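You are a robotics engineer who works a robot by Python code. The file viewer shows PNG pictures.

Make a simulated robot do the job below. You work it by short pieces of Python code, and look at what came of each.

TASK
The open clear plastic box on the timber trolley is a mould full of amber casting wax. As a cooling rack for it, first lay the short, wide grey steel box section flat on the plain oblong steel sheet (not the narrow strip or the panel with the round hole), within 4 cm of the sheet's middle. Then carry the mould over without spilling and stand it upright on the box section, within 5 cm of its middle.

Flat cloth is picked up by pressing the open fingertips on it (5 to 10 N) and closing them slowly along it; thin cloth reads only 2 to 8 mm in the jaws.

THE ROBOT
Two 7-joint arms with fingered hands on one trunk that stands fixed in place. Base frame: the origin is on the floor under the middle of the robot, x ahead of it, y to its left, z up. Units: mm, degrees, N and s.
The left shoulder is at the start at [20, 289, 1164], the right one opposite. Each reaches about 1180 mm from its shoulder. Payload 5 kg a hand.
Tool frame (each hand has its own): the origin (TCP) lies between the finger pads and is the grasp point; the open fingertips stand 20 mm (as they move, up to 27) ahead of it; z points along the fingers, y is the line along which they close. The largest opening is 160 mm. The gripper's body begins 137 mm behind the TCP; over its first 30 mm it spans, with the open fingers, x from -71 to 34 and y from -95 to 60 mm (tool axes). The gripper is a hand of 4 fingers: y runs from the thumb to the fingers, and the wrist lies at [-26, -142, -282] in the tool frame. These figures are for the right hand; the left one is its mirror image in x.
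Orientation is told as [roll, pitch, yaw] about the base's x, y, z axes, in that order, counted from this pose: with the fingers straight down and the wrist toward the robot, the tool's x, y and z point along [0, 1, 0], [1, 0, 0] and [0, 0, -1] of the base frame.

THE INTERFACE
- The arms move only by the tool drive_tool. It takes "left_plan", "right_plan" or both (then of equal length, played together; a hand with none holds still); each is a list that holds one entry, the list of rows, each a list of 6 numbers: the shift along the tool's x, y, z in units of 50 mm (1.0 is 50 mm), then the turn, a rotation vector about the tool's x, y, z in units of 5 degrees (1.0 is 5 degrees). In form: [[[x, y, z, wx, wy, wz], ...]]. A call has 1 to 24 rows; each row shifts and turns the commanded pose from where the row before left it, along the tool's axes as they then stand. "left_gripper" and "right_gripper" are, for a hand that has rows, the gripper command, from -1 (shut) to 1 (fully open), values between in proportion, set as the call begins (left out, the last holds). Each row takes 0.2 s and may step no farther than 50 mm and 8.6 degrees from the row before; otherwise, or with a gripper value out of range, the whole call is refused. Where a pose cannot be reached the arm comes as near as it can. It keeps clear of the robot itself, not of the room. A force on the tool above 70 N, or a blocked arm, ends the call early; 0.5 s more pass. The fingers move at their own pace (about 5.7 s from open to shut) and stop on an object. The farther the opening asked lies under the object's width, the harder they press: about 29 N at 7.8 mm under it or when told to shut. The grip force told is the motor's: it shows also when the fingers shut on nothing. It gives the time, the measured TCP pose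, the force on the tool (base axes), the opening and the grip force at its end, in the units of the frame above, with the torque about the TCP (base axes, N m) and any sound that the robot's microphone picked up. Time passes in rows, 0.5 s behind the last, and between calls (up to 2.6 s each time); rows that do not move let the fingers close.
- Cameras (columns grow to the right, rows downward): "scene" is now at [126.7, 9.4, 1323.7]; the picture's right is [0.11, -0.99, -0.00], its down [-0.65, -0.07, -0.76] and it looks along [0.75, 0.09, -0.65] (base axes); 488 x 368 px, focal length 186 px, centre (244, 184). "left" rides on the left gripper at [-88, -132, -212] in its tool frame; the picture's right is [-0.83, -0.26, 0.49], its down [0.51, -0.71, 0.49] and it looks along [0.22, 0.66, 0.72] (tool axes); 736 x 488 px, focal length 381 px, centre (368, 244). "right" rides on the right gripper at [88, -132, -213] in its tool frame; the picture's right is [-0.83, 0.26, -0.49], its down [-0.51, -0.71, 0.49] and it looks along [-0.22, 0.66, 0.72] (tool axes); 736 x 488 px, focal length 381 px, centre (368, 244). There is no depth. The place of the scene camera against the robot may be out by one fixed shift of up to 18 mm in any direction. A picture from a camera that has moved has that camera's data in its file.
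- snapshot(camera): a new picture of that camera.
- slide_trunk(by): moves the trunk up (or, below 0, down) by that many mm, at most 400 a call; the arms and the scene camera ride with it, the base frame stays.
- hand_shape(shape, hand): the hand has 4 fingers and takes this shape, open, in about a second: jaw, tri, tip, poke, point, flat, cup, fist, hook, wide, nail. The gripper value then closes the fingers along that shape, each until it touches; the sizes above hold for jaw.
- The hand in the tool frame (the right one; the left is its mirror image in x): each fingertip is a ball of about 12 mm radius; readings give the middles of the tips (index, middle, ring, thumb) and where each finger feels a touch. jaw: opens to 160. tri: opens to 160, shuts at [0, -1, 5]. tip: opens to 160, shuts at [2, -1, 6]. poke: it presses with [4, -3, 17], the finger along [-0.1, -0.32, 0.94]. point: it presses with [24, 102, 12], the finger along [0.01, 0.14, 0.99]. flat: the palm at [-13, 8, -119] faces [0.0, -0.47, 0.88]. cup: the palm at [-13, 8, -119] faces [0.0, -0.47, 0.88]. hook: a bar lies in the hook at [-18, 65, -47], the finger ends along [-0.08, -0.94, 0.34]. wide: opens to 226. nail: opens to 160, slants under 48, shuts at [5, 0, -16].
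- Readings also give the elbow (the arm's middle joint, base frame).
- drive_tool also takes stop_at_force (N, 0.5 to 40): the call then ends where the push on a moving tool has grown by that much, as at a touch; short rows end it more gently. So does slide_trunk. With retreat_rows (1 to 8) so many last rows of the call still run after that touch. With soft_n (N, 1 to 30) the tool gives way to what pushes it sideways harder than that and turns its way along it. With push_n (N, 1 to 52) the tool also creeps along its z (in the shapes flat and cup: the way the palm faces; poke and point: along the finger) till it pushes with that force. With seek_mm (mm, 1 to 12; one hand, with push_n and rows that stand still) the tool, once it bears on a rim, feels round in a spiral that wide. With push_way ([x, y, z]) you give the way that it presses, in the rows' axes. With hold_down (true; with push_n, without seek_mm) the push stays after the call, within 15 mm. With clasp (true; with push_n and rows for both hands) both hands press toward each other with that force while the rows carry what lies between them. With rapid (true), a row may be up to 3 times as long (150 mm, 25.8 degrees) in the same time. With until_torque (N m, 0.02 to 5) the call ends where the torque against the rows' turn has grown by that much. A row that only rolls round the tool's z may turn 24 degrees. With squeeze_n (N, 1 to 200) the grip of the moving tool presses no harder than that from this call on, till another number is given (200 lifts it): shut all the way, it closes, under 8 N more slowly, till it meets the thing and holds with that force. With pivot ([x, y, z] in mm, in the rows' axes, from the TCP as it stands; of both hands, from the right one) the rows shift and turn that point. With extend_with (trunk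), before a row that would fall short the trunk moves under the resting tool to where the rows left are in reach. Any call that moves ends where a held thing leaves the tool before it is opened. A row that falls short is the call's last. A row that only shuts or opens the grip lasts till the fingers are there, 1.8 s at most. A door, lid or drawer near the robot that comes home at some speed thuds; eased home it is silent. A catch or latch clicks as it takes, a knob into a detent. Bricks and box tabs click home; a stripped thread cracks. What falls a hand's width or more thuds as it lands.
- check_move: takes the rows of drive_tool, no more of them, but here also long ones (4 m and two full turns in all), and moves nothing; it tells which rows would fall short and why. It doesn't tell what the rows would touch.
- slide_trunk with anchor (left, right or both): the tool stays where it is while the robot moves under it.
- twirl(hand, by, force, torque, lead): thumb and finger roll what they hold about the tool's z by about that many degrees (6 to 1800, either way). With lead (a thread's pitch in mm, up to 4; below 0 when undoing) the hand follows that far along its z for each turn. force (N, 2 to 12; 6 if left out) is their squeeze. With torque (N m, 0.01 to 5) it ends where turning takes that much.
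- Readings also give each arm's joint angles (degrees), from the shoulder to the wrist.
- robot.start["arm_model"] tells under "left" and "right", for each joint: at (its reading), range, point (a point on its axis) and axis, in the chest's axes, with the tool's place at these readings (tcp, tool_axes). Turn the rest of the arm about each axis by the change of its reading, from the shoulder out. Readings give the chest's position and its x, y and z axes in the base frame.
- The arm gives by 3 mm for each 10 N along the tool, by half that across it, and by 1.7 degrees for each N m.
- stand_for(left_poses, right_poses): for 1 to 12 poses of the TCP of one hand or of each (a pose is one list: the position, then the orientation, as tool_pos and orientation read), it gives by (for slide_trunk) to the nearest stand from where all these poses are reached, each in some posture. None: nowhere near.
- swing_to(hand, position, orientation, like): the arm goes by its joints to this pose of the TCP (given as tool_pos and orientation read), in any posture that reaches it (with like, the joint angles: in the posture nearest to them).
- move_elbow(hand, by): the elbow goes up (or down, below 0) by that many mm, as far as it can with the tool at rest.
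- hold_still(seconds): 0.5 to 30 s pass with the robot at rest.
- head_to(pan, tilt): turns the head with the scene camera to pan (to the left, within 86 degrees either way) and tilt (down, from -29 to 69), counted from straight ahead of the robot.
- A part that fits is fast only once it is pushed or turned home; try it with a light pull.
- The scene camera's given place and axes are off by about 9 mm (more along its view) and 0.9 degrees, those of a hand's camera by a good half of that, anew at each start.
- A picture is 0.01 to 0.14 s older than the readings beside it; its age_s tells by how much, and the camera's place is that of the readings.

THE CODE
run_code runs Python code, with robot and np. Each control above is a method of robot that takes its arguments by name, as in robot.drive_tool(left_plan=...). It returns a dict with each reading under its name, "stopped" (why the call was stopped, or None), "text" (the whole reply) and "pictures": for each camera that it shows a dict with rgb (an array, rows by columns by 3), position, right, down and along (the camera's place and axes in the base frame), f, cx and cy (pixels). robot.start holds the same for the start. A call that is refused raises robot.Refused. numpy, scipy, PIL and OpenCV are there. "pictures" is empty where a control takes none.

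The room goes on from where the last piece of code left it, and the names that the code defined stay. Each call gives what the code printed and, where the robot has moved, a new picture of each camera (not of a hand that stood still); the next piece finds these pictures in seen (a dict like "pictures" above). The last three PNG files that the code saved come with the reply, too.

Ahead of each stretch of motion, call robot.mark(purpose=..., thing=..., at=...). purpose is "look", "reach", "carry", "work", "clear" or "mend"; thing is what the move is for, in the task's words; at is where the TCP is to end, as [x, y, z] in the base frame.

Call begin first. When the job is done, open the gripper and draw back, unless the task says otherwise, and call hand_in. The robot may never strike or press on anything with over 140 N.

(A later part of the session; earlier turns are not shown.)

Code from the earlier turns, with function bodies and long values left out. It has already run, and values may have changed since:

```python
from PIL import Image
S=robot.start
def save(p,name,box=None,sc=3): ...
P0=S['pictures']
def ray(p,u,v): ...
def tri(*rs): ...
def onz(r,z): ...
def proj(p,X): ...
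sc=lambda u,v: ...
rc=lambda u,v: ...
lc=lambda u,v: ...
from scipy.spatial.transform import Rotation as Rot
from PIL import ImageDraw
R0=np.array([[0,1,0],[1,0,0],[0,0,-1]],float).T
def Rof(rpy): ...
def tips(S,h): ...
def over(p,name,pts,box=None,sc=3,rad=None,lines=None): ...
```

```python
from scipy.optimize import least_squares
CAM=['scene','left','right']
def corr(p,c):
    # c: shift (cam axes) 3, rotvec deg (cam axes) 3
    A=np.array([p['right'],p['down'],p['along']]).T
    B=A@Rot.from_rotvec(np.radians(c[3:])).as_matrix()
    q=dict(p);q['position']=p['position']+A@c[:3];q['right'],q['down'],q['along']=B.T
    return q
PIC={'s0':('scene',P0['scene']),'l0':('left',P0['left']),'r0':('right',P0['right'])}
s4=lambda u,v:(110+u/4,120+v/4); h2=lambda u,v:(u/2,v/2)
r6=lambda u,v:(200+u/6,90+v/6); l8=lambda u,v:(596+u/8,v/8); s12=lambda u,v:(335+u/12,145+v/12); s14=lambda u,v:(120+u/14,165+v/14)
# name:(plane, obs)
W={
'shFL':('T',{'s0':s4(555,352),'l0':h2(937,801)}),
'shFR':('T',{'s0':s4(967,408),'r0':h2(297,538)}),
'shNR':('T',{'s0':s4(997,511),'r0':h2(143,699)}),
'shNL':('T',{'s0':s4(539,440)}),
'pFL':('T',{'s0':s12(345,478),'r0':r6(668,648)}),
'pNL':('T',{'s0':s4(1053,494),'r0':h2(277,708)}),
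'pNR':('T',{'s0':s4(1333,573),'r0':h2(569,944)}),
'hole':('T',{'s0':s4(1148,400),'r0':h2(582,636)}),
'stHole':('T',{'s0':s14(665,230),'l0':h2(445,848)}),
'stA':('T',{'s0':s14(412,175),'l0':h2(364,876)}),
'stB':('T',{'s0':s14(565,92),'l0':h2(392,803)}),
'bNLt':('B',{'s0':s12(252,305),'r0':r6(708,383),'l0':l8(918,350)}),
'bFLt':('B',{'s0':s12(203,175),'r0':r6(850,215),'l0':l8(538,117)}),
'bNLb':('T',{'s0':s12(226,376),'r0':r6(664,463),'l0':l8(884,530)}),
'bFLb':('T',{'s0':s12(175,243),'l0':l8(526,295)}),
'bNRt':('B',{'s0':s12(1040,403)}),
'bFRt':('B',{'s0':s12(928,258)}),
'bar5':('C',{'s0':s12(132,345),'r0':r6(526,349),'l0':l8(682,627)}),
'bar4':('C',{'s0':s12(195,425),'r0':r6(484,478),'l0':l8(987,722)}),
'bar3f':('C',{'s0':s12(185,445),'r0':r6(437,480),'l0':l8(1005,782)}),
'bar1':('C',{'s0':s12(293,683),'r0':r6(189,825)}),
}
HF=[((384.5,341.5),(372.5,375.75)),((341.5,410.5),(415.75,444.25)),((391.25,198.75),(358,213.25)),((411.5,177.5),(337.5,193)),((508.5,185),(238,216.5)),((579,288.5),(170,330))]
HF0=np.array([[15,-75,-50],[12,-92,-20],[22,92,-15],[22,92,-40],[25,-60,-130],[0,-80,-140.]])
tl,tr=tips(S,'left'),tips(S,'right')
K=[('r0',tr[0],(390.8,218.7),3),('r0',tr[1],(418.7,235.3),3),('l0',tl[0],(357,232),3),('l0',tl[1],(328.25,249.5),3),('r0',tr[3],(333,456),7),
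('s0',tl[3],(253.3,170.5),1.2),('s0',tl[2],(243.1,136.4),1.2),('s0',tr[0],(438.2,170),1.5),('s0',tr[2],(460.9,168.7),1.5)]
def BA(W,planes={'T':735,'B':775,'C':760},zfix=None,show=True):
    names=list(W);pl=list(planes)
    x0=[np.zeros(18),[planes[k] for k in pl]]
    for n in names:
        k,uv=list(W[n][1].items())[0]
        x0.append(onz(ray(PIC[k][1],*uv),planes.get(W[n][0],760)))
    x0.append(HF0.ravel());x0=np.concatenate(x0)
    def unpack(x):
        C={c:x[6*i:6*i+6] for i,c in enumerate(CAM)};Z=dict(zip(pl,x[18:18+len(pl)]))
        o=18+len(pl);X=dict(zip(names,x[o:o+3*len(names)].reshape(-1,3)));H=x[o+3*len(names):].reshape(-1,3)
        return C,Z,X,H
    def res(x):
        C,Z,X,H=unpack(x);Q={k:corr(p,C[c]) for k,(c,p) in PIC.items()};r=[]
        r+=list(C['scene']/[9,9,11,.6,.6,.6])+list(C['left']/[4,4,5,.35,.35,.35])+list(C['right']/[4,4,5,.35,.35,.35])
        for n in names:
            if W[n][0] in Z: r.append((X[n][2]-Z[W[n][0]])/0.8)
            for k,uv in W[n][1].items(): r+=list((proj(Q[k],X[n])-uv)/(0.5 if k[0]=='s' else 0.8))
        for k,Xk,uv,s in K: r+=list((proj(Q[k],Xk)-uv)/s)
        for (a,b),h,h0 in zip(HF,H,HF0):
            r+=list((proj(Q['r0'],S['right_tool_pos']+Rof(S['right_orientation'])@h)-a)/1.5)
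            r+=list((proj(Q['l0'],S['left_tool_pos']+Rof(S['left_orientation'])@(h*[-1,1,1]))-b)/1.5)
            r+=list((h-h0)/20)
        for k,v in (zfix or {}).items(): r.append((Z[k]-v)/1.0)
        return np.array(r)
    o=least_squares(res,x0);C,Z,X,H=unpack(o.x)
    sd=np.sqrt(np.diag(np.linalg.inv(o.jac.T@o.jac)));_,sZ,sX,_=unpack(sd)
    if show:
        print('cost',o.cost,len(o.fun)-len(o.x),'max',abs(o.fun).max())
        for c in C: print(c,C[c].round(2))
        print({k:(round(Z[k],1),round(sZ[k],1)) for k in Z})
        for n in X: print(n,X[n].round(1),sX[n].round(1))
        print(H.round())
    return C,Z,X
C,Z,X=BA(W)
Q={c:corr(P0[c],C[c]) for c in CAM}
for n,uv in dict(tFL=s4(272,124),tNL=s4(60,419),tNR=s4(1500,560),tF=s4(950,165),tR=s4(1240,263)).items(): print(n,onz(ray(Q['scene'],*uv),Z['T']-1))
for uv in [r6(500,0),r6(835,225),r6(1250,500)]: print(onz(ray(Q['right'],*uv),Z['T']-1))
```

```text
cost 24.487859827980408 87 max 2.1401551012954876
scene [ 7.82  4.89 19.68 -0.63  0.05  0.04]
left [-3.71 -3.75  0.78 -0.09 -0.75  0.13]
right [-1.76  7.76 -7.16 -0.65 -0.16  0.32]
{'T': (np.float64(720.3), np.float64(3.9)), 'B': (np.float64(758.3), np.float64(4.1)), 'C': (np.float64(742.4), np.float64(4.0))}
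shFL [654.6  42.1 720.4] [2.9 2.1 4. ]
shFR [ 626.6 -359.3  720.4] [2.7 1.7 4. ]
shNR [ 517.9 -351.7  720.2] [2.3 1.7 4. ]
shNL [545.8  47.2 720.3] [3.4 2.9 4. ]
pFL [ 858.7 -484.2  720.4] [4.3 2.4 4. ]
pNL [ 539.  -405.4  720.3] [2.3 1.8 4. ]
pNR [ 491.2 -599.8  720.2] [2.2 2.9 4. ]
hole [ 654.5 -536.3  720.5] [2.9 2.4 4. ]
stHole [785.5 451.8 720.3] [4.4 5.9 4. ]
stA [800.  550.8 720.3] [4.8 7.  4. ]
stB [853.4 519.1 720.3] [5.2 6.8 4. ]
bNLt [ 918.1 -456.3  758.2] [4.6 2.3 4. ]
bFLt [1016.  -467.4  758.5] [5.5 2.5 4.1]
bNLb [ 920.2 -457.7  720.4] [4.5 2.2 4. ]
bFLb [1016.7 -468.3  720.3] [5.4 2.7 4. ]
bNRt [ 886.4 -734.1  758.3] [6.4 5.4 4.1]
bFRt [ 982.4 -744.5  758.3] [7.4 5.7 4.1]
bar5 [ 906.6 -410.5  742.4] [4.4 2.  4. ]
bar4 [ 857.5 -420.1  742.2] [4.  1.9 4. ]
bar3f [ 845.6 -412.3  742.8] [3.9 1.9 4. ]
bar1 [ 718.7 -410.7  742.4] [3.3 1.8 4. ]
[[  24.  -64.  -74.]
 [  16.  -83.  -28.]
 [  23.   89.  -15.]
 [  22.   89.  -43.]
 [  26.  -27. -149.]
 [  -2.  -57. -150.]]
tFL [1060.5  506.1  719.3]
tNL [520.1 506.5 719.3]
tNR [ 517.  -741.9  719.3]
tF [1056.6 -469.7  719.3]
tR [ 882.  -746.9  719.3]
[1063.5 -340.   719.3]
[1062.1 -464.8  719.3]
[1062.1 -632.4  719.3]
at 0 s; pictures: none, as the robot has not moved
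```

```python
ZT=720
for n,uv in dict(botNL=s14(260,628),botNR=s14(640,612),botR=s14(738,530)).items(): print(n,onz(ray(Q['scene'],*uv),ZT))
for z in (765,775,785):
    print(z,[onz(ray(Q['scene'],*s14(*uv)),z)[:2].tolist() for uv in [(200,520),(620,515),(735,370),(680,318),(280,320),(130,485)]], onz(ray(Q['left'],235,471),z))
print(robot.stand_for(right_poses=[[951,-597,748,0,0,-6.5],[951,-597,850,0,0,-6.5],[586,-152,748,0,0,-4]]))
print(robot.stand_for(left_poses=[[660,450,750,0,0,5],[586,-155,790,0,0,-4]]))
st=dict(S)
def plan(h,wps,state=None,step=40,astep=7,nrows=None,ease=True):
    """rows through waypoints [(pos,rpy),...] from the present pose"""
    state=state or st
    p=np.array(state[h+'_tool_pos'],float);R=Rof(state[h+'_orientation'])
    rows=[]
    for q,rpy in wps:
        q=np.array(q,float);Rq=Rof(rpy);rv=Rot.from_matrix(R.T@Rq).as_rotvec()
        n=nrows or max(1,int(np.ceil(max(np.linalg.norm(q-p)/step,np.degrees(np.linalg.norm(rv))/astep))))
        d=(q-p)/n
        for i in range(n):
            rows.append(list(R.T@d/50)+list(np.degrees(rv)/n/5)); R=R@Rot.from_rotvec(rv/n).as_matrix()
        p=q
    return [[float(v) for v in r] for r in rows]
for rpy in ([0,0,-6.5],[0,-3,-6.5],[-3,-3,-6.5],[0,-5,-6.5]):
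    rows=plan('right',[([940,-597,850],rpy),([951,-597,748],rpy)])
    print(rpy,len(rows),robot.check_move(right_plan=[rows])['text'])
```

```text
botNL [596.1 494.1 720. ]
botNR [614.3 385.  720. ]
botR [649.3 369.2 720. ]
765 [[597.3, 494.9], [612.1, 376.9], [673.3, 368.1], [693.8, 394.3], [679.6, 516.8], [608.1, 522.6]] [687.1 382.3 765. ]
775 [[588.8, 485.8], [603.4, 370.0], [663.4, 361.4], [683.6, 387.1], [669.6, 507.3], [599.5, 513.0]] [683.3 372.5 775. ]
785 [[580.4, 476.7], [594.7, 363.1], [653.6, 354.7], [673.4, 379.9], [659.6, 497.8], [590.8, 503.4]] [679.4 362.7 785. ]
{'stopped': None, 'text': 'by: None', 'by': None, 'pictures': {}}
{'stopped': None, 'text': 'by: 0.0', 'by': 0.0, 'pictures': {}}
[0, 0, -6.5] 13 every row is in reach
right fingertips at the last pose, as now bent (base frame): [[1042.0, -596.0, 747.0], [1039.0, -626.0, 746.0], [1037.0, -655.0, 752.0], [858.0, -586.0, 748.0]]
[0, -3, -6.5] 13 every row is in reach
right fingertips at the last pose, as now bent (base frame): [[1042.0, -596.0, 752.0], [1040.0, -626.0, 751.0], [1037.0, -655.0, 757.0], [858.0, -586.0, 744.0]]
[-3, -3, -6.5] 13 every row is in reach
right fingertips at the last pose, as now bent (base frame): [[1042.0, -597.0, 751.0], [1040.0, -627.0, 752.0], [1037.0, -655.0, 760.0], [858.0, -587.0, 744.0]]
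[0, -5, -6.5] 13 every row is in reach
right fingertips at the last pose, as now bent (base frame): [[1042.0, -596.0, 755.0], [1040.0, -626.0, 754.0], [1037.0, -655.0, 760.0], [859.0, -586.0, 740.0]]
at 0 s; pictures: scene
```

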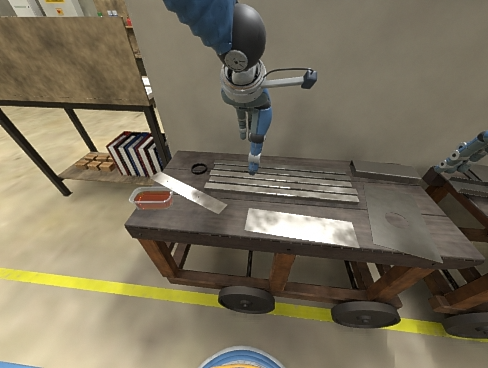

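```python
AM=S['arm_model']
def fk(h,q,state=None):
    state=state or st
    m=AM[h];pts=[np.array(p,float) for p in m['point']];ax=[np.array(a,float) for a in m['axis']];t=np.array(m['tcp'],float);A=np.array(m['tool_axes'],float).T
    for i in range(7):
        R=Rot.from_rotvec(ax[i]/np.linalg.norm(ax[i])*np.radians(q[i]-m['at'][i])).as_matrix();o=pts[i].copy()
        for j in range(i+1,7): pts[j]=o+R@(pts[j]-o);ax[j]=R@ax[j]
        t=o+R@(t-o);A=R@A
    Cx=np.array(state['chest axes']).T;c=np.array(state['chest position'])
    return [c+Cx@p for p in pts],c+Cx@t,Cx@A
for e in (2,10,15,20,30,40,50):
    q=list(AM['right']['at']);q[3]=e;p,t,A=fk('right',q);print(e,np.linalg.norm(p[5]-p[1]).round(1))
sh=p[1];print(sh)
for rpy in ([0,0,-6.5],[0,-2,-6.5],[0,-3,-6.5],[0,-5,-6.5],[0,-7,-6.5]):
    w=np.array([951,-597,745])+Rof(rpy)@[-26,-142,-282]
    print(rpy,np.linalg.norm(w-sh).round(1),robot.stand_for(right_poses=[[951,-597,745]+rpy])['by'],robot.stand_for(right_poses=[[951,-597,745]+rpy,[940,-597,820]+rpy,[586,-152,745]+rpy])['by'])
```

```text
2 861.2
10 862.9
15 861.8
20 859.1
30 848.8
40 832.0
50 809.0
[  20.01072 -289.90336 1163.1164 ]
[0, 0, -6.5] 859.2 None None
[0, -2, -6.5] 850.8 None None
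[0, -3, -6.5] 846.6 None None
[0, -5, -6.5] 838.7 None None
[0, -7, -6.5] 831.0 -100.0 -100.0
at 0 s; pictures: scene
```

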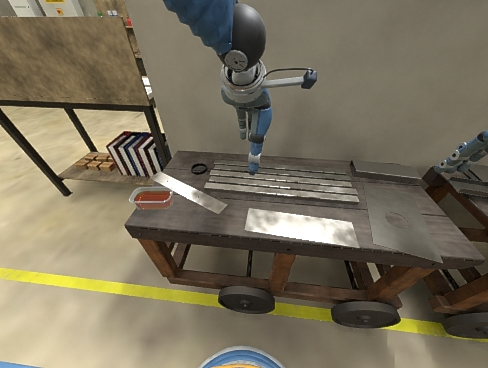

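```python
from scipy.special import comb
cmd={h:(np.array(S[h+'_tool_pos'],float),Rof(S[h+'_orientation'])) for h in ('left','right')}
def path(h,ctrl,rpy,n,ramp=0.3,start=None,rot_span=(0,1)):
    """Bezier through control points from the present pose; eased speed"""
    p0,Ra=start or (np.array(st[h+'_tool_pos'],float),Rof(st[h+'_orientation']))
    c=np.array([p0]+[np.array(x,float) for x in ctrl]);m=len(c)-1
    u=np.linspace(0,1,400);B=sum(comb(m,i)*((1-u)**(m-i)*u**i)[:,None]*c[i] for i in range(m+1))
    L=np.r_[0,np.cumsum(np.linalg.norm(np.diff(B,axis=0),axis=1))]+u*1e-6
    t=(np.arange(n)+.5)/n
    v=np.sin(np.pi/2*np.clip(np.minimum(t,1-t)/max(ramp,1e-6),0,1))**1.3
    s=np.cumsum(v)/v.sum()
    rv=Rot.from_matrix(Ra.T@Rof(rpy)).as_rotvec()
    rows=[];p,R=p0,Ra;pts=[]
    for si in s:
        q=np.array([np.interp(si*L[-1],L,B[:,k]) for k in range(3)])
        a=np.clip((si-rot_span[0])/(rot_span[1]-rot_span[0]),0,1)
        Rq=Ra@Rot.from_rotvec(rv*a).as_matrix()
        rows.append([float(x) for x in np.r_[R.T@(q-p)/50,np.degrees(Rot.from_matrix(R.T@Rq).as_rotvec())/5]]);p,R=q,Rq;pts.append(q)
    return rows,np.array(pts)
def show(r,h):
    print('t',r.get('t'),'stopped',r['stopped'])
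    for l in r['text'].split('\n'):
        o='left' if h=='right' else 'right'
        if not l.startswith(o+'_'): print('  ',l)
def go(h,rows,grip=None,**kw):
    global st
    a={h+'_plan':[rows]}
    if grip is not None: a[h+'_gripper']=float(grip)
    r=robot.drive_tool(**a,**kw);st={**st,**r};show(r,h);return r
gv=lambda w:2*w/160-1
rows,pts=path('right',[[830,-585,950],[945,-597,830]],[0,-3,-6.5],14,0.25)
print(np.linalg.norm(np.array(rows)[:,:3],axis=1).max(),robot.check_move(right_plan=[rows])['text'])
robot.mark(purpose='reach',thing='short, wide grey steel box section',at=[945,-597,830])
r1=go('right',rows,gv(134))
```

```text
0.7448733275358986 every row is in reach
right fingertips at the last pose, as now bent (base frame): [[1036.0, -595.0, 834.0], [1034.0, -625.0, 833.0], [1031.0, -654.0, 839.0], [852.0, -586.0, 826.0]]
t 3.5 stopped None
   t: 3.5
   right_tool_pos: [946.8, -597.5, 831.2]
   right_orientation: [-0.2, -2.6, -6.2]
   right_ft_force: [0.4, -0.5, -0.1]
   right_wrist_torque: [-0.02, 0.02, -0.01]
   right_gripper_width: 135.7
   right_grip_force: 0.1
   right_shape: jaw
   right_fingertips: [[10.8, 79.4, 7.1], [-18.3, 79.2, 5.2], [-48.3, 79.8, -0.6], [-0.1, -79.9, 4.7]]
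   right_joint angles: [102.0, 7.7, -46.1, 44.1, -100.3, 39.6, 127.2]
   right_elbow: [452.9, -371.7, 1230.2]
   right joints allow a turn about the tool's z of: [20.0, -20.0]
   trunk travel left (down, up): [-166.0, 524.0]
   chest position: [10.4, -3.4, 1164.4]
   chest axes: [[1.0, 0.0001, -0.0087], [-0.0001, 1.0, 0.0025], [0.0087, -0.0025, 1.0]]
   head pan, tilt: [6.4, 40.3]
at 3 s; pictures: scene, right
```

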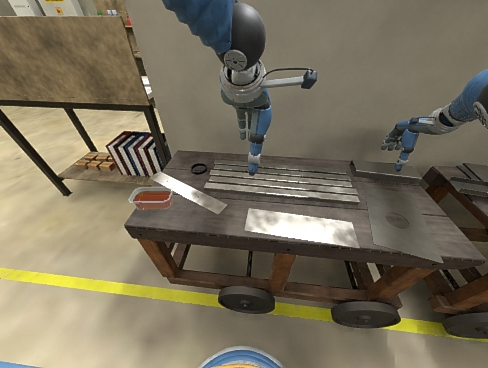

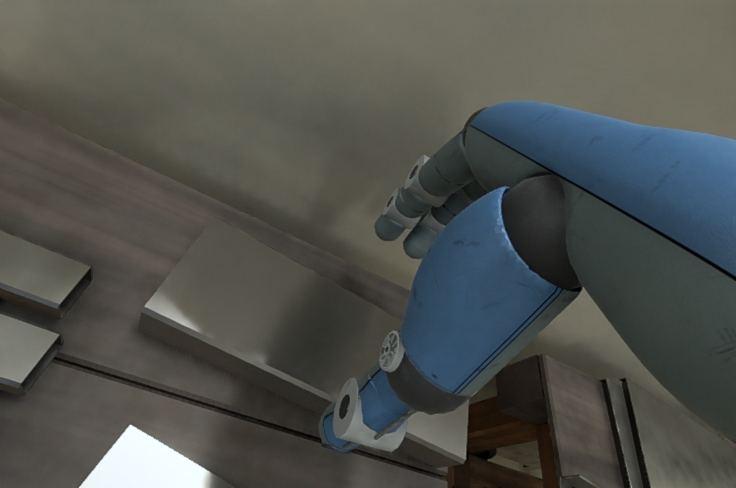

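```python
P1=dict(seen)
q=corr(P1['right'],C['right'])
over(q,'a.png',[X[k] for k in ('pFL','bar5','bar4')],(0,190,500,488),3,None,[[X[k] for k in ('bNLb','bNLt','bFLt','bFRt','bNRt','bNLt')]])
over(q,'b.png',tips(st,'right'),(280,170,500,488),4,12)
over(corr(P1['scene'],C['scene']),'c.png',tips(st,'right'),(340,110,450,195),10,12)
```

```text
at 3 s; pictures: a.png, b.png, c.png
```

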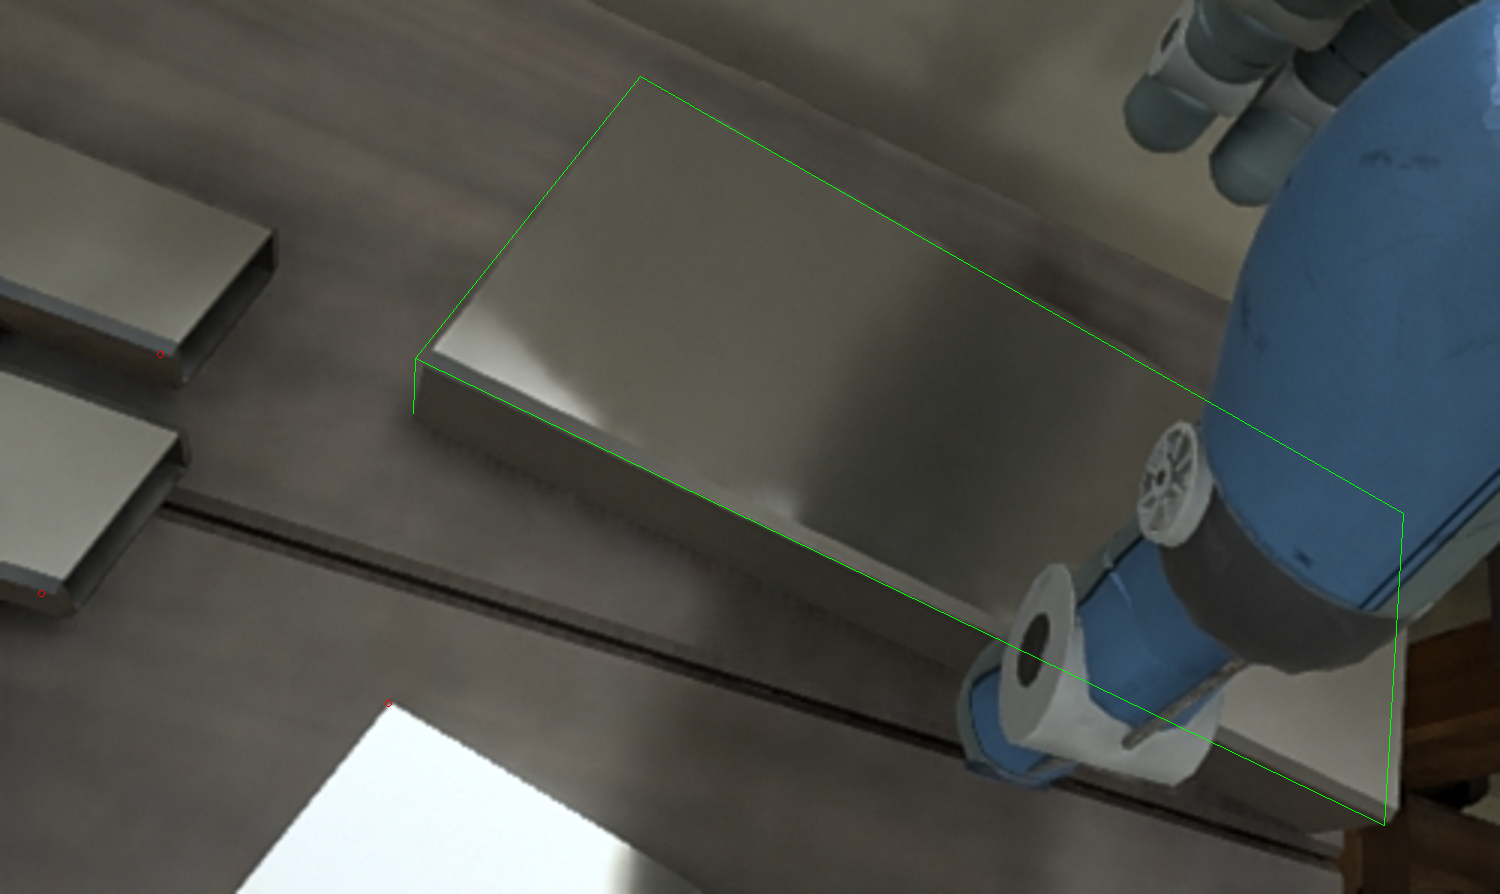

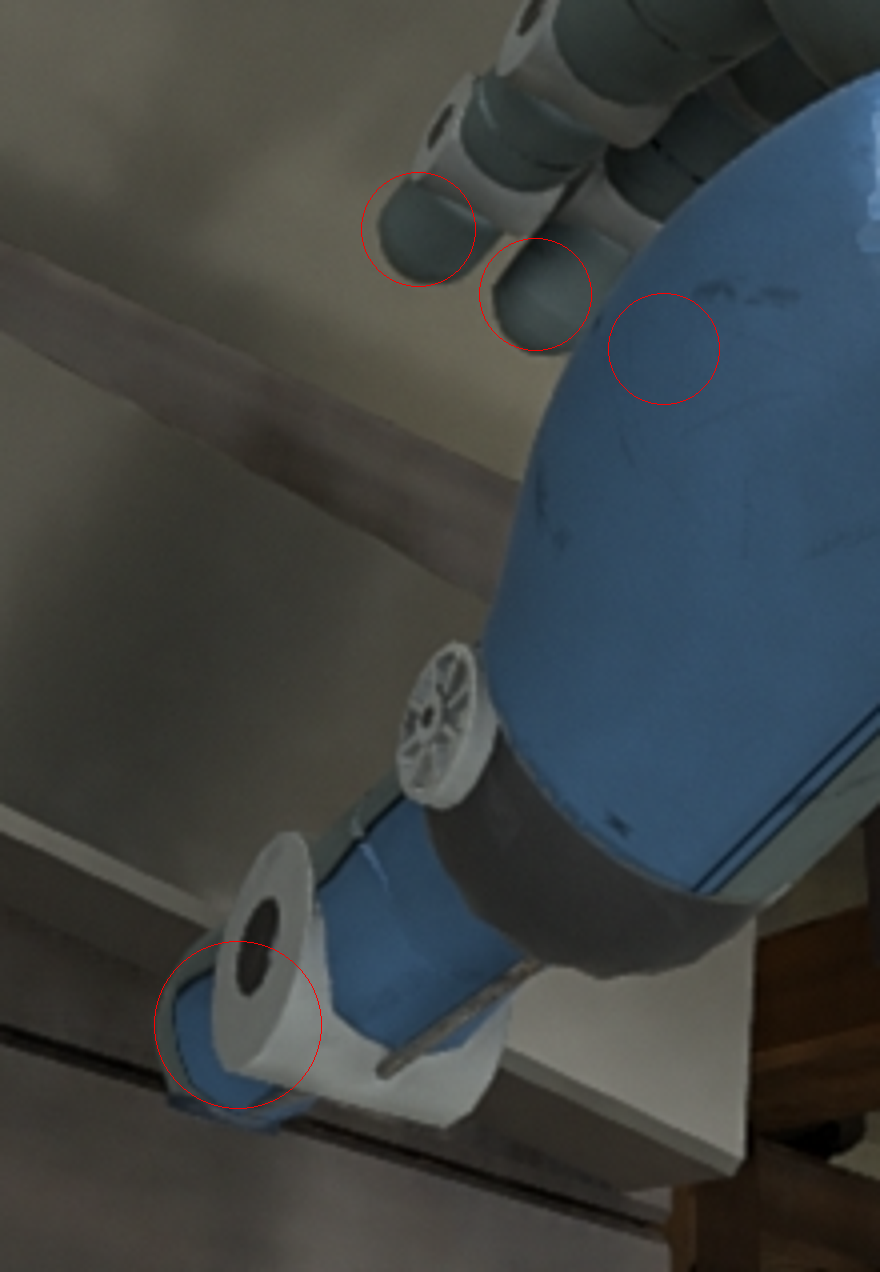

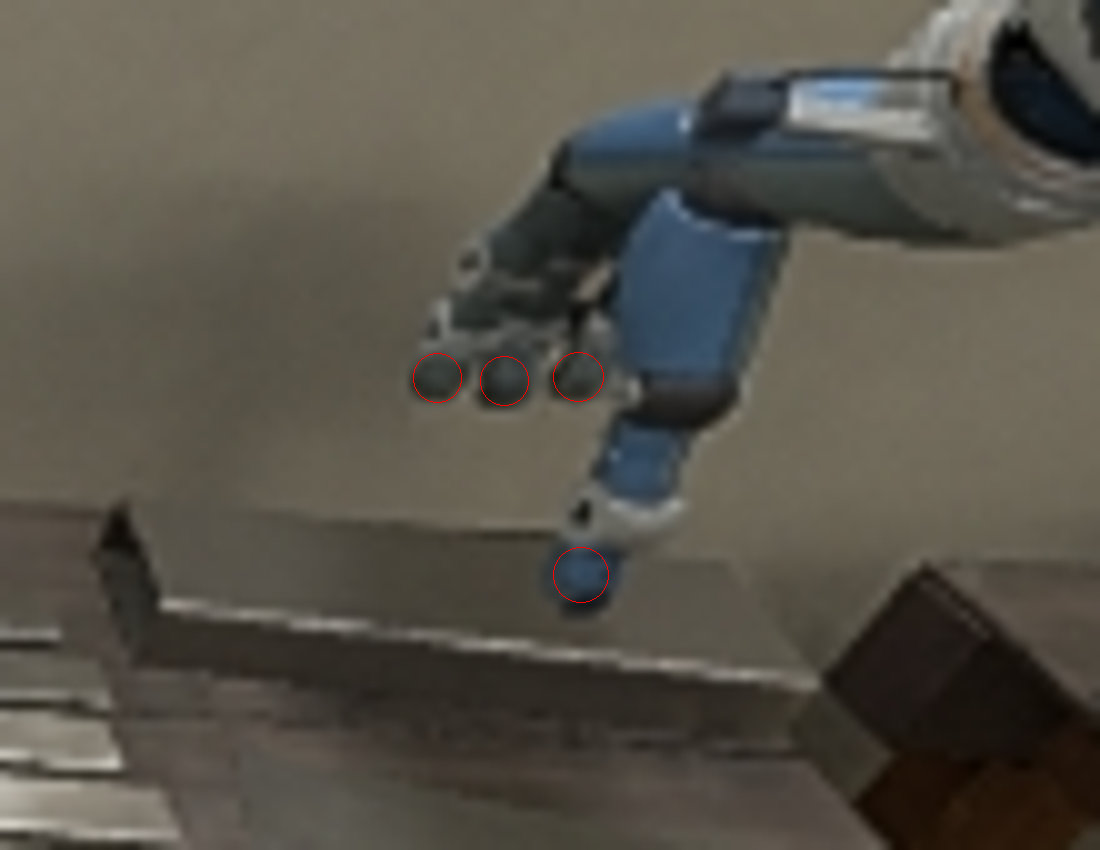

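```python
PIC['r1']=('right',P1['right']);PIC['s1']=('scene',P1['scene'])
r3=lambda u,v:(u/3,190+v/3)
for n,uv in dict(bNLt=(427,353),bFLt=(644,78),bNLb=(420,419),bNRt=(1396,818),pFL=(392,702),bar5=(175,352),bar4=(60,590)).items(): W[n][1]['r1']=r3(*uv)
W['bNRb']=('T',{'r1':r3(1312,835)})
t1=tips(st,'right')
K+=[('r1',t1[0],(280+430/4,170+233/4),2),('r1',t1[1],(280+546/4,170+301/4),2)]+[('s1',t1[i],(340+u/10,110+v/10),0.6) for i,(u,v) in enumerate([(437,379),(503,383),(579,378),(582,579)])]
C,Z,X=BA(W)
bc=(X['bFLt']+X['bNRt'])/2;d=X['bNLt']-X['bNRt'];print(bc,np.linalg.norm(d),np.degrees(np.arctan2(-d[0],d[1])),np.linalg.norm(X['bFLt']-X['bNLt']))
```

```text
cost 30.086631571404762 113 max 2.3851387753158115
scene [ 6.380e+00  5.680e+00  2.084e+01 -5.500e-01  1.400e-01  2.000e-02]
left [-2.61 -4.05  1.32 -0.06 -0.83  0.08]
right [-3.52  7.22 -7.35 -0.68  0.03  0.41]
{'T': (np.float64(720.2), np.float64(2.1)), 'B': (np.float64(757.9), np.float64(2.1)), 'C': (np.float64(741.7), np.float64(2.1))}
shFL [655.3  41.6 720.2] [2.2 1.5 2.3]
shFR [ 627.3 -358.9  720.3] [1.9 1.4 2.2]
shNR [ 518.6 -351.   720.1] [1.8 1.4 2.3]
shNL [546.4  47.6 720.2] [3.1 2.5 2.3]
pFL [ 859.5 -483.7  720.4] [1.7 1.2 2.2]
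pNL [ 539.6 -404.8  720.2] [1.8 1.4 2.2]
pNR [ 491.3 -599.   720.2] [1.7 1.9 2.3]
hole [ 654.8 -536.   720.4] [2.  1.6 2.2]
stHole [786.  451.2 720.2] [3.6 3.7 2.3]
stA [800.4 550.2 720.2] [3.9 4.5 2.3]
stB [853.8 518.6 720.2] [4.1 4.3 2.3]
bNLt [ 920.6 -457.   757.6] [1.8 1.1 2.1]
bFLt [1017.1 -467.7  758.1] [2.1 1.2 2.1]
bNLb [ 920.5 -458.3  720.2] [1.8 1.1 2.1]
bFLb [1018.1 -468.6  720.2] [3.  2.  2.3]
bNRt [ 889.1 -737.3  757.8] [1.8 2.5 2.2]
bFRt [ 984.5 -746.2  757.9] [5.6 4.5 2.3]
bar5 [ 908.8 -411.2  741.6] [1.8 1.1 2.1]
bar4 [ 859.6 -421.   741.3] [1.7 1.1 2.1]
bar3f [ 846.9 -412.6  742.1] [2.1 1.3 2.2]
bar1 [ 719.7 -410.5  741.7] [2.1 1.4 2.2]
bNRb [ 888.4 -737.3  720.2] [1.8 2.5 2.3]
[[  24.  -62.  -71.]
 [  15.  -82.  -24.]
 [  24.   89.  -15.]
 [  23.   89.  -43.]
 [  27.  -27. -149.]
 [  -2.  -56. -150.]]
[ 953.08493452 -602.53248463  757.96033816] 282.1309007446738 -6.4043046899412905 97.13319746160866
at 3 s; pictures: none, as the robot has not moved
```

```python
G=[953,-597.5,747.5]
rows,pts=path('right',[[953,-597.5,800],G],[0,-2.6,-6.4],8,0.4)
print(robot.check_move(right_plan=[rows])['text'])
robot.mark(purpose='reach',thing='short, wide grey steel box section',at=G)
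r2=go('right',rows)
```

```text
every row is in reach
right fingertips at the last pose, as now bent (base frame): [[1031.0, -594.0, 747.0], [1028.0, -624.0, 748.0], [1025.0, -653.0, 754.0], [872.0, -587.0, 741.0]]
t 5.6 stopped None
   t: 5.6
   right_tool_pos: [953.7, -596.2, 747.5]
   right_orientation: [-0.1, -2.7, -6.7]
   right_ft_force: [0.4, 0.0, 0.1]
   right_wrist_torque: [0.01, 0.01, -0.03]
   right_gripper_width: 135.7
   right_grip_force: 0.1
   right_shape: jaw
   right_fingertips: [[10.8, 79.4, 7.1], [-18.3, 79.2, 5.2], [-48.3, 79.8, -0.6], [-0.1, -79.9, 4.7]]
   right_joint angles: [93.2, 9.9, -45.1, 36.2, -98.0, 36.1, 128.8]
   right_elbow: [458.9, -389.8, 1166.3]
   right joints allow a turn about the tool's z of: [20.0, -10.0]
   trunk travel left (down, up): [-166.0, 524.0]
   chest position: [10.5, -3.5, 1164.3]
   chest axes: [[1.0, 0.0, -0.0088], [0.0, 1.0, 0.0026], [0.0088, -0.0026, 1.0]]
   head pan, tilt: [6.4, 40.3]
at 6 s; pictures: scene, right
```

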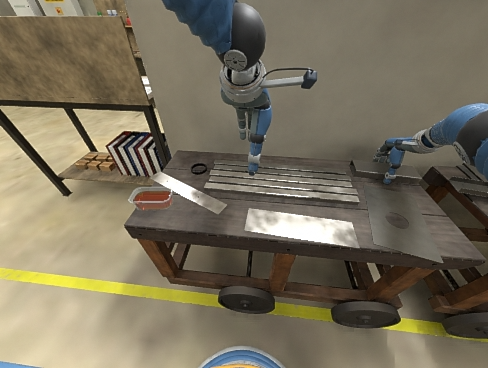

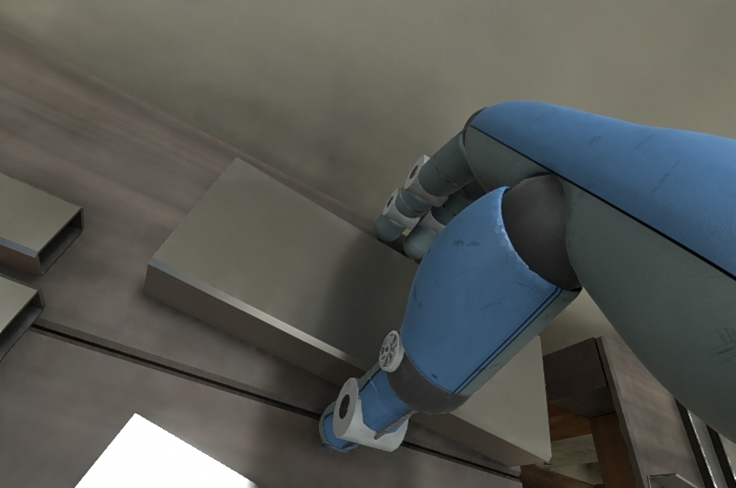

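```python
P2=dict(seen)
r3_=go('right',[[0]*6]*8,-1)
```

```text
t 9.6 stopped None
   t: 9.6
   right_tool_pos: [954.0, -595.5, 746.9]
   right_orientation: [-0.1, -2.7, -6.5]
   right_ft_force: [2.2, -0.8, 0.4]
   right_mean force: [1.22, -0.34, 0.02]
   right_wrist_torque: [-0.03, 0.08, 0.13]
   right_gripper_width: 92.2
   right_grip_force: 28.9
   right_shape: jaw
   right_fingertips: [[10.8, 56.5, 6.0], [-19.8, 57.5, 5.9], [-49.0, 56.3, 0.1], [0.4, -63.3, 5.5]]
   right_touch: [[10.2, 47.0, 6.4], [-19.7, 47.0, 6.3], [-49.1, 48.3, -0.3], [1.1, -53.2, 5.8]]
   right_joint angles: [93.3, 9.9, -45.0, 36.5, -97.9, 36.2, 128.4]
   right_elbow: [456.7, -392.3, 1166.5]
   right joints allow a turn about the tool's z of: [20.0, -10.0]
   trunk travel left (down, up): [-166.0, 524.0]
   chest position: [10.9, -3.6, 1164.3]
   chest axes: [[1.0, 0.0, -0.0091], [0.0, 1.0, 0.0027], [0.0091, -0.0027, 1.0]]
   head pan, tilt: [6.4, 40.3]
at 10 s; pictures: scene, right
```

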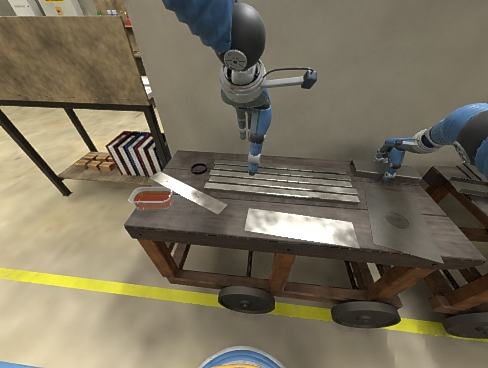

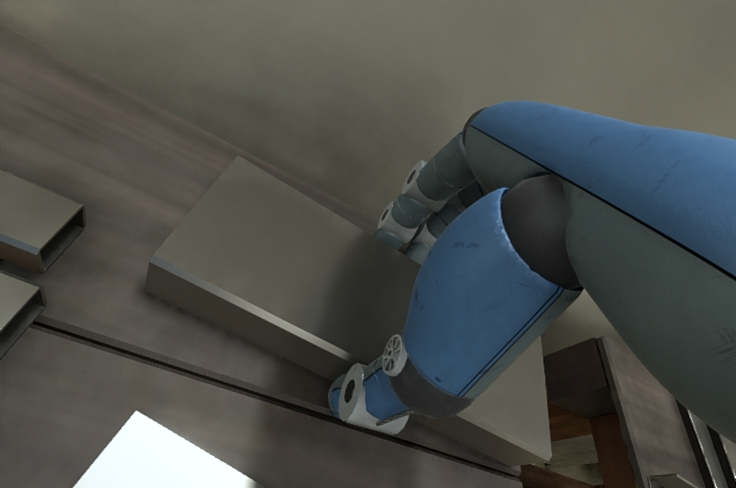

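```python
P3=dict(seen);sg=dict(st)
shc=(X['shFL']+X['shFR']+X['shNR']+X['shNL'])/4;print(shc)
robot.mark(purpose='carry',thing='short, wide grey steel box section',at=[589,-149,749])
rows,pts=path('right',[[953,-595.5,790],[935,-585,820]],[-0.1,-2.7,-6.5],8,0.4)
r4=go('right',rows)
```

```text
[ 586.88603505 -155.18384108  720.23132088]
t 11.8 stopped stopped in row 8 (right hand): the held thing left the tool; the commanded pose is now the measured one
   t: 11.8
   right_tool_pos: [934.7, -587.4, 818.3]
   right_orientation: [-0.1, -2.8, -6.8]
   right_ft_force: [0.0, 0.3, -0.6]
   right_wrist_torque: [-0.01, 0.04, -0.02]
   right_gripper_width: 34.0
   right_grip_force: 0.1
   right_shape: jaw
   right_fingertips: [[9.7, 26.2, 6.6], [-18.8, 33.5, 5.6], [-48.0, 39.9, 0.2], [0.0, -31.5, 4.6]]
   right_joint angles: [104.1, 6.3, -42.8, 50.2, -98.8, 36.4, 122.2]
   right_elbow: [454.3, -359.9, 1248.0]
   right joints allow a turn about the tool's z of: [30.0, -20.0]
   trunk travel left (down, up): [-166.0, 524.0]
   chest position: [9.8, -2.5, 1164.2]
   chest axes: [[1.0, 0.0001, -0.0087], [-0.0001, 1.0, 0.0024], [0.0087, -0.0024, 1.0]]
   head pan, tilt: [6.4, 40.3]
   stopped in row 8 (right hand): the held thing left the tool; the commanded pose is now the measured one
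at 12 s; pictures: scene, right
```

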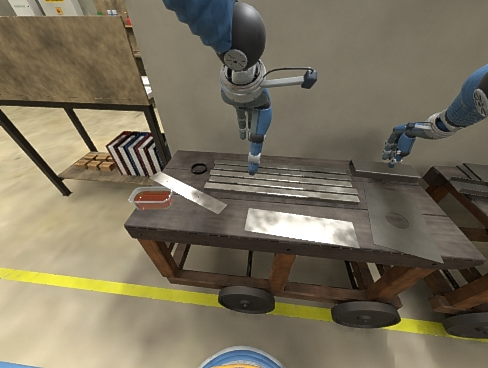

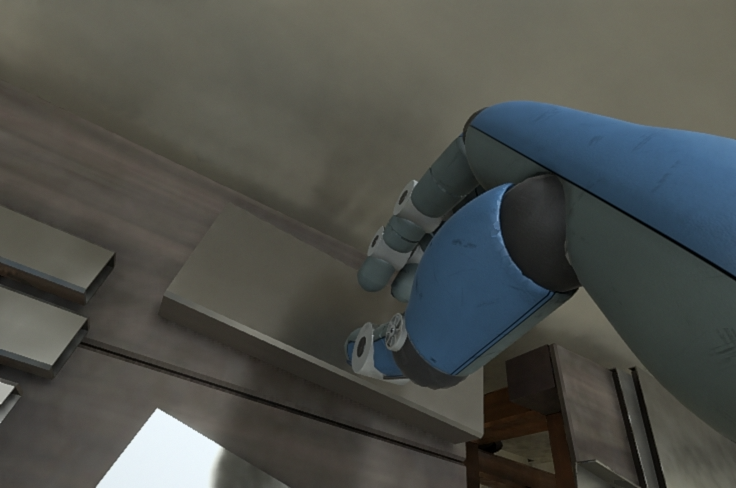

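```python
P4=dict(seen)
q=corr(P4['right'],C['right'])
over(q,'a.png',[X[k] for k in ('pFL','bar5','bar4')],(0,190,500,488),3,None,[[X[k] for k in ('bNLb','bNLt','bFLt','bFRt','bNRt','bNLt')]])
q=corr(P3['right'],C['right'])
over(q,'b.png',tips(sg,'right'),(120,130,580,488),3,12,[[X[k] for k in ('bNLb','bNLt','bFLt','bFRt','bNRt','bNLt')]])
save(P3['scene'],'c.png',(340,110,450,195),10)
```

```text
at 12 s; pictures: a.png, b.png, c.png
```

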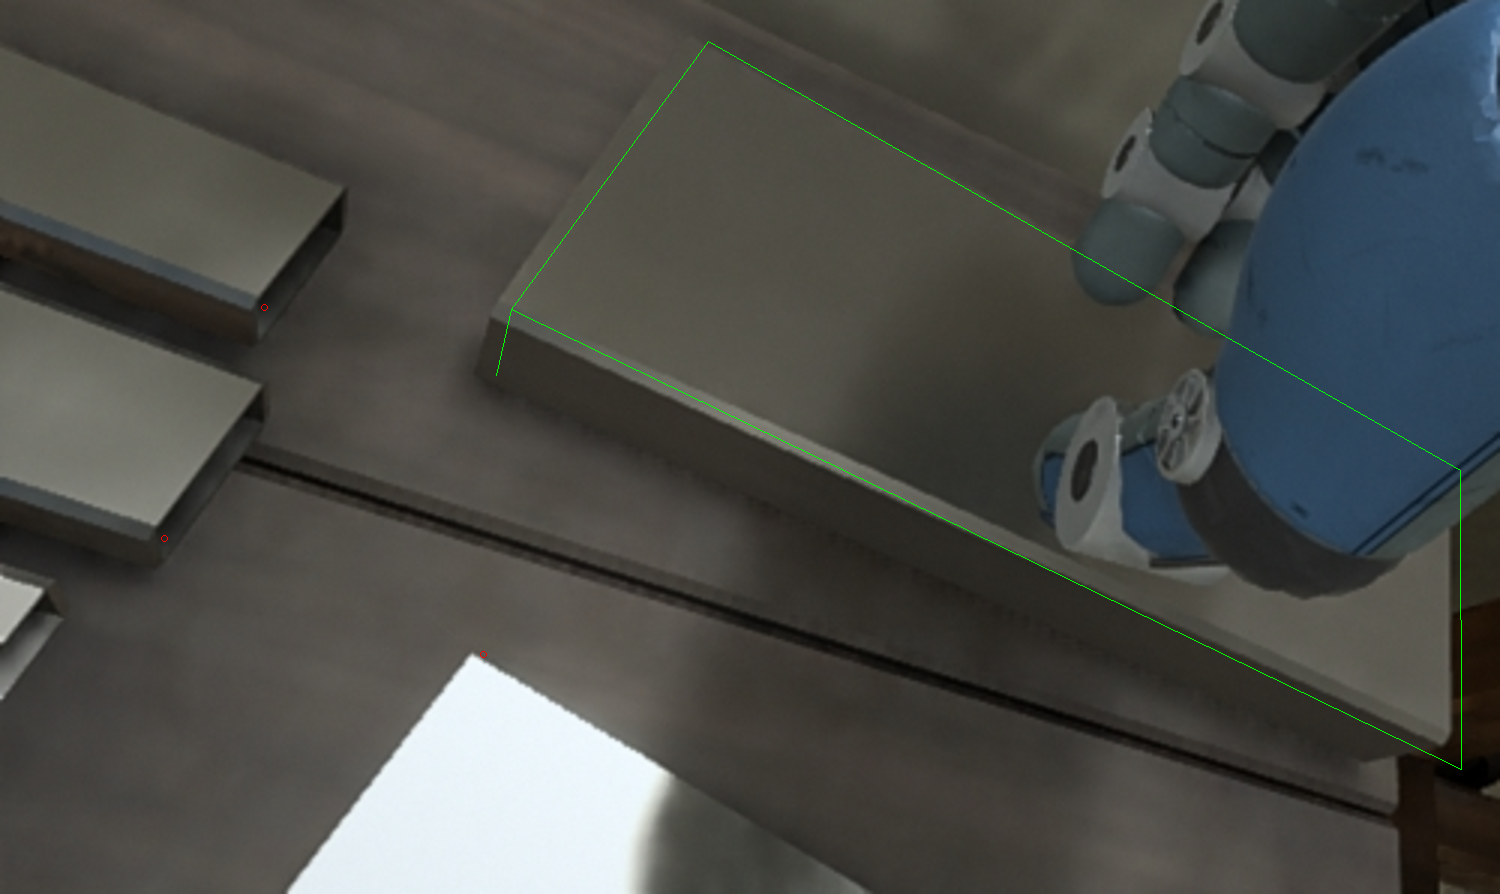

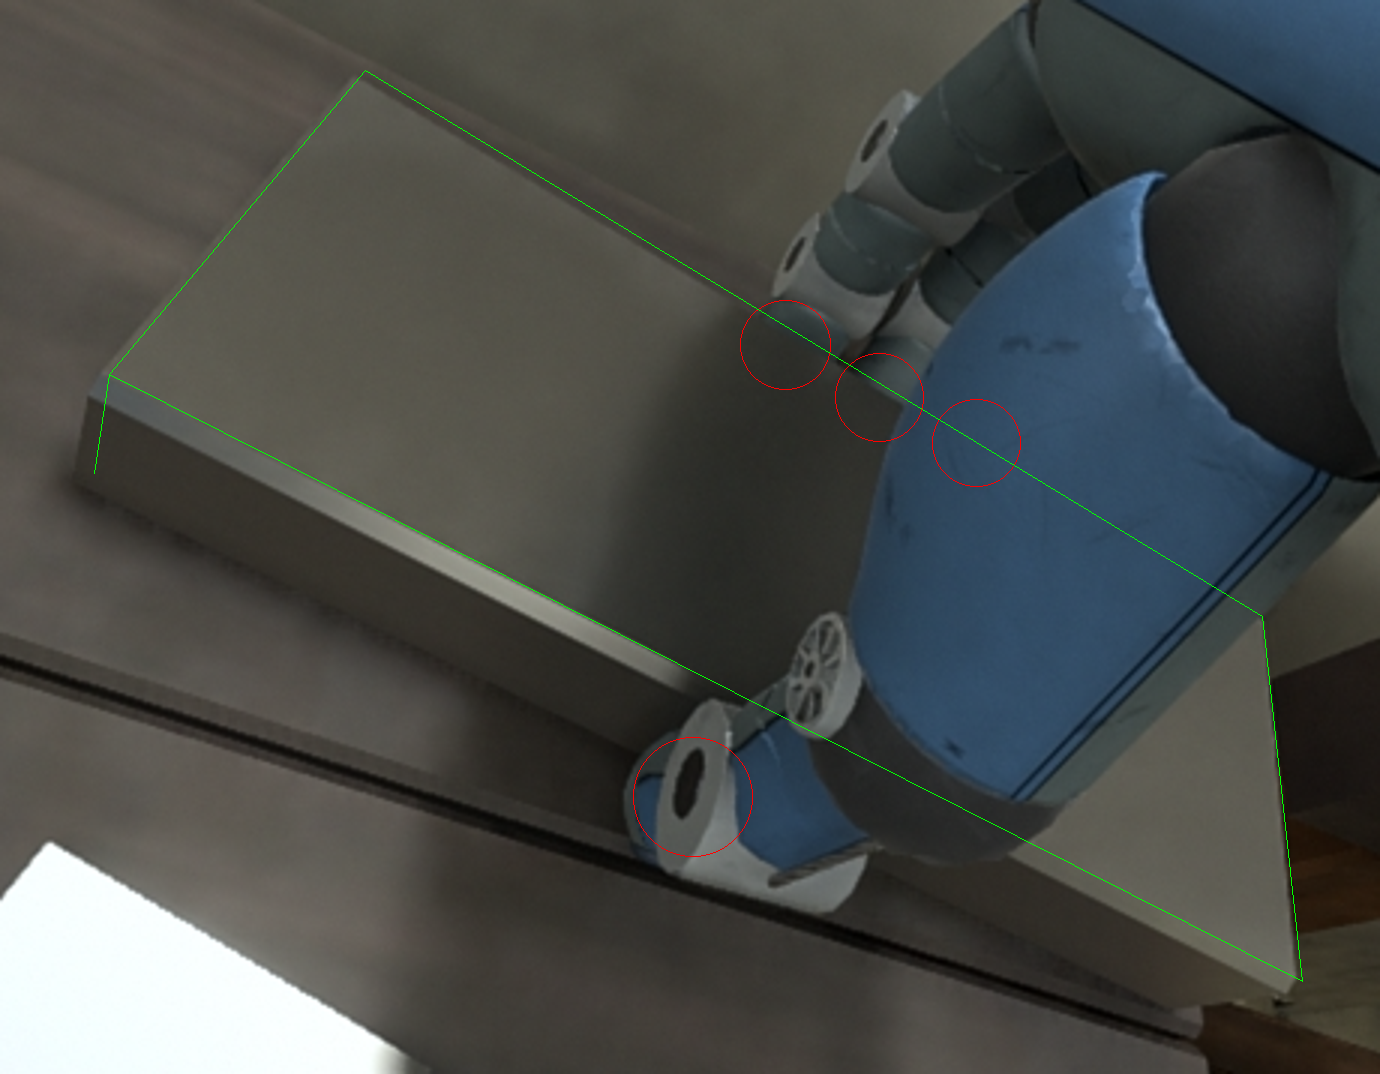

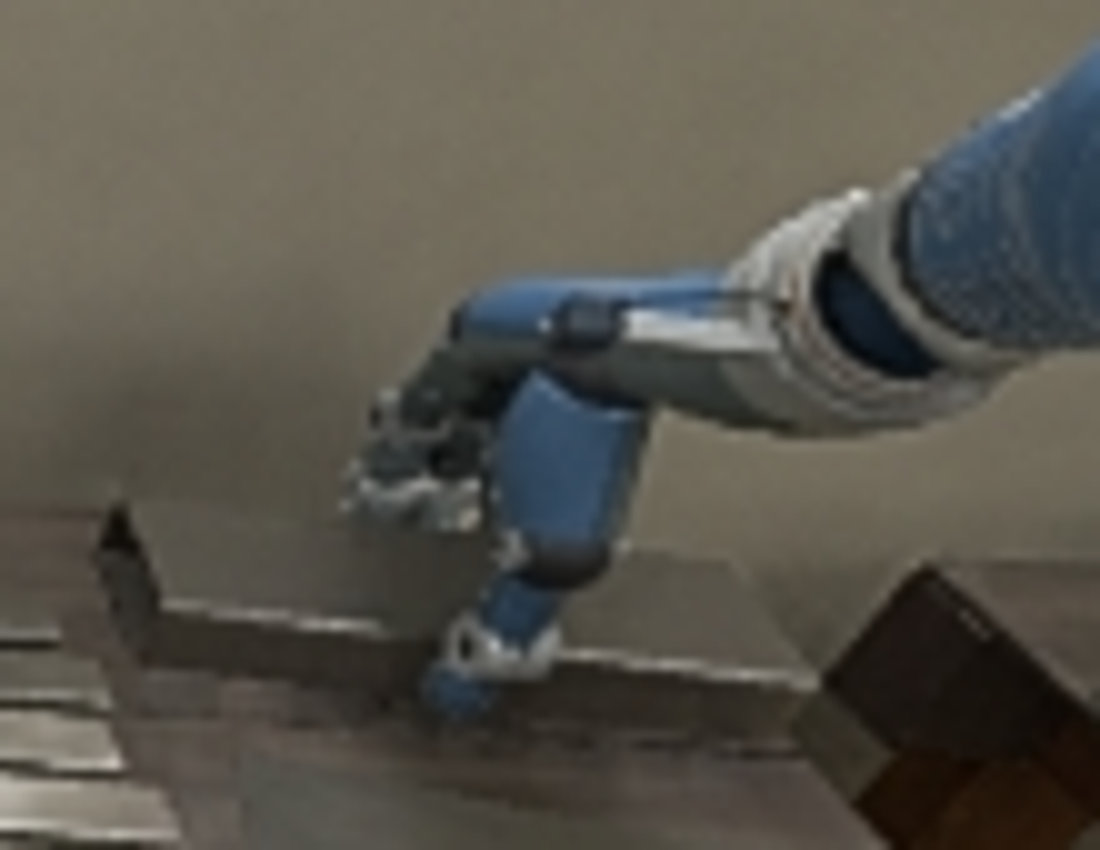

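```python
PIC['r4']=('right',P4['right']);PIC['r3']=('right',P3['right'])
for n,uv in dict(pFL=(472,653),bar5=(254,305),bar4=(154,535)).items(): W[n][1]['r4']=r3(*uv)
g3=lambda u,v:(120+u/3,130+v/3)
for n,uv in dict(pFL=(50,842),bNLt=(94,385),bFLt=(356,72),bNRt=(1293,988)).items(): W[n][1]['r3']=g3(*uv)
for n,uv in dict(cNLt=(494,309),cFLt=(695,37),cNRt=(1447,741)).items(): W[n]=('B',{'r4':r3(*uv)})
C,Z,X=BA(W,show=False);print(C,Z)
for a in 'bc':
    bc=(X[a+'FLt']+X[a+'NRt'])/2;d=X[a+'NLt']-X[a+'NRt'];print(bc,np.linalg.norm(d),np.degrees(np.arctan2(-d[0],d[1])),np.linalg.norm(X[a+'FLt']-X[a+'NLt']))
print(np.array(sg['right_tool_pos'])+np.array(sg['right_touch'])@Rof(sg['right_orientation']).T)
```

```text
{'scene': array([ 2.72446571,  6.19953661, 18.19957788, -0.54614418,  0.15018093,
        0.11166584]), 'left': array([-4.88737138, -4.52183243,  1.90918869, -0.19487984, -0.81384622,
        0.23649192]), 'right': array([ 0.77440915,  5.87021602, -6.70190964, -0.94991379, -0.54035426,
        0.54866538])} {'T': np.float64(717.0199443901765), 'B': np.float64(754.0501067564999), 'C': np.float64(738.9553478586699)}
[ 954.98205702 -603.98313293  754.18551497] 285.72923896933827 -6.44950191043891 98.90147397174732
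[ 958.79197243 -600.45638185  754.05010676] 283.47479119299345 -4.9805944183445545 99.71699224169448
[[1002.09981934 -590.72554891  742.70333513]
 [ 998.70794534 -620.43231719  742.85535136]
 [ 996.35998426 -649.7433722   749.56050857]
 [ 901.59558427 -588.43234439  738.59846664]]
at 12 s; pictures: none, as the robot has not moved
```

```python
rows,pts=path('right',[[956,-595.5,792]],[0,-0.8,-5.0],14,0.3)
print(robot.check_move(right_plan=[rows])['text'])
robot.mark(purpose='mend',thing='short, wide grey steel box section',at=[956,-595.5,737])
r5=go('right',rows,gv(128))
```

```text
every row is in reach
right fingertips at the last pose, as now bent (base frame): [[963.0, -585.0, 788.0], [970.0, -615.0, 788.0], [977.0, -645.0, 795.0], [937.0, -593.0, 789.0]]
t 17.8 stopped None
   t: 17.8
   right_tool_pos: [952.8, -593.5, 793.6]
   right_orientation: [0.1, -0.8, -5.0]
   right_ft_force: [-0.8, -0.3, -0.8]
   right_wrist_torque: [-0.01, -0.02, -0.04]
   right_gripper_width: 130.6
   right_grip_force: 0.0
   right_shape: jaw
   right_fingertips: [[9.6, 76.4, 7.0], [-18.7, 76.0, 6.9], [-47.6, 77.1, 0.5], [-0.5, -78.5, 5.6]]
   right_joint angles: [96.1, 10.3, -46.8, 34.3, -103.3, 41.6, 133.3]
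   right_elbow: [458.1, -394.5, 1185.6]
   right joints allow a turn about the tool's z of: [20.0, -10.0]
   trunk travel left (down, up): [-166.0, 524.0]
   chest position: [9.8, -2.6, 1164.2]
   chest axes: [[1.0, 0.0, -0.0087], [0.0, 1.0, 0.0025], [0.0087, -0.0025, 1.0]]
   head pan, tilt: [6.4, 40.3]
at 18 s; pictures: scene, right
```

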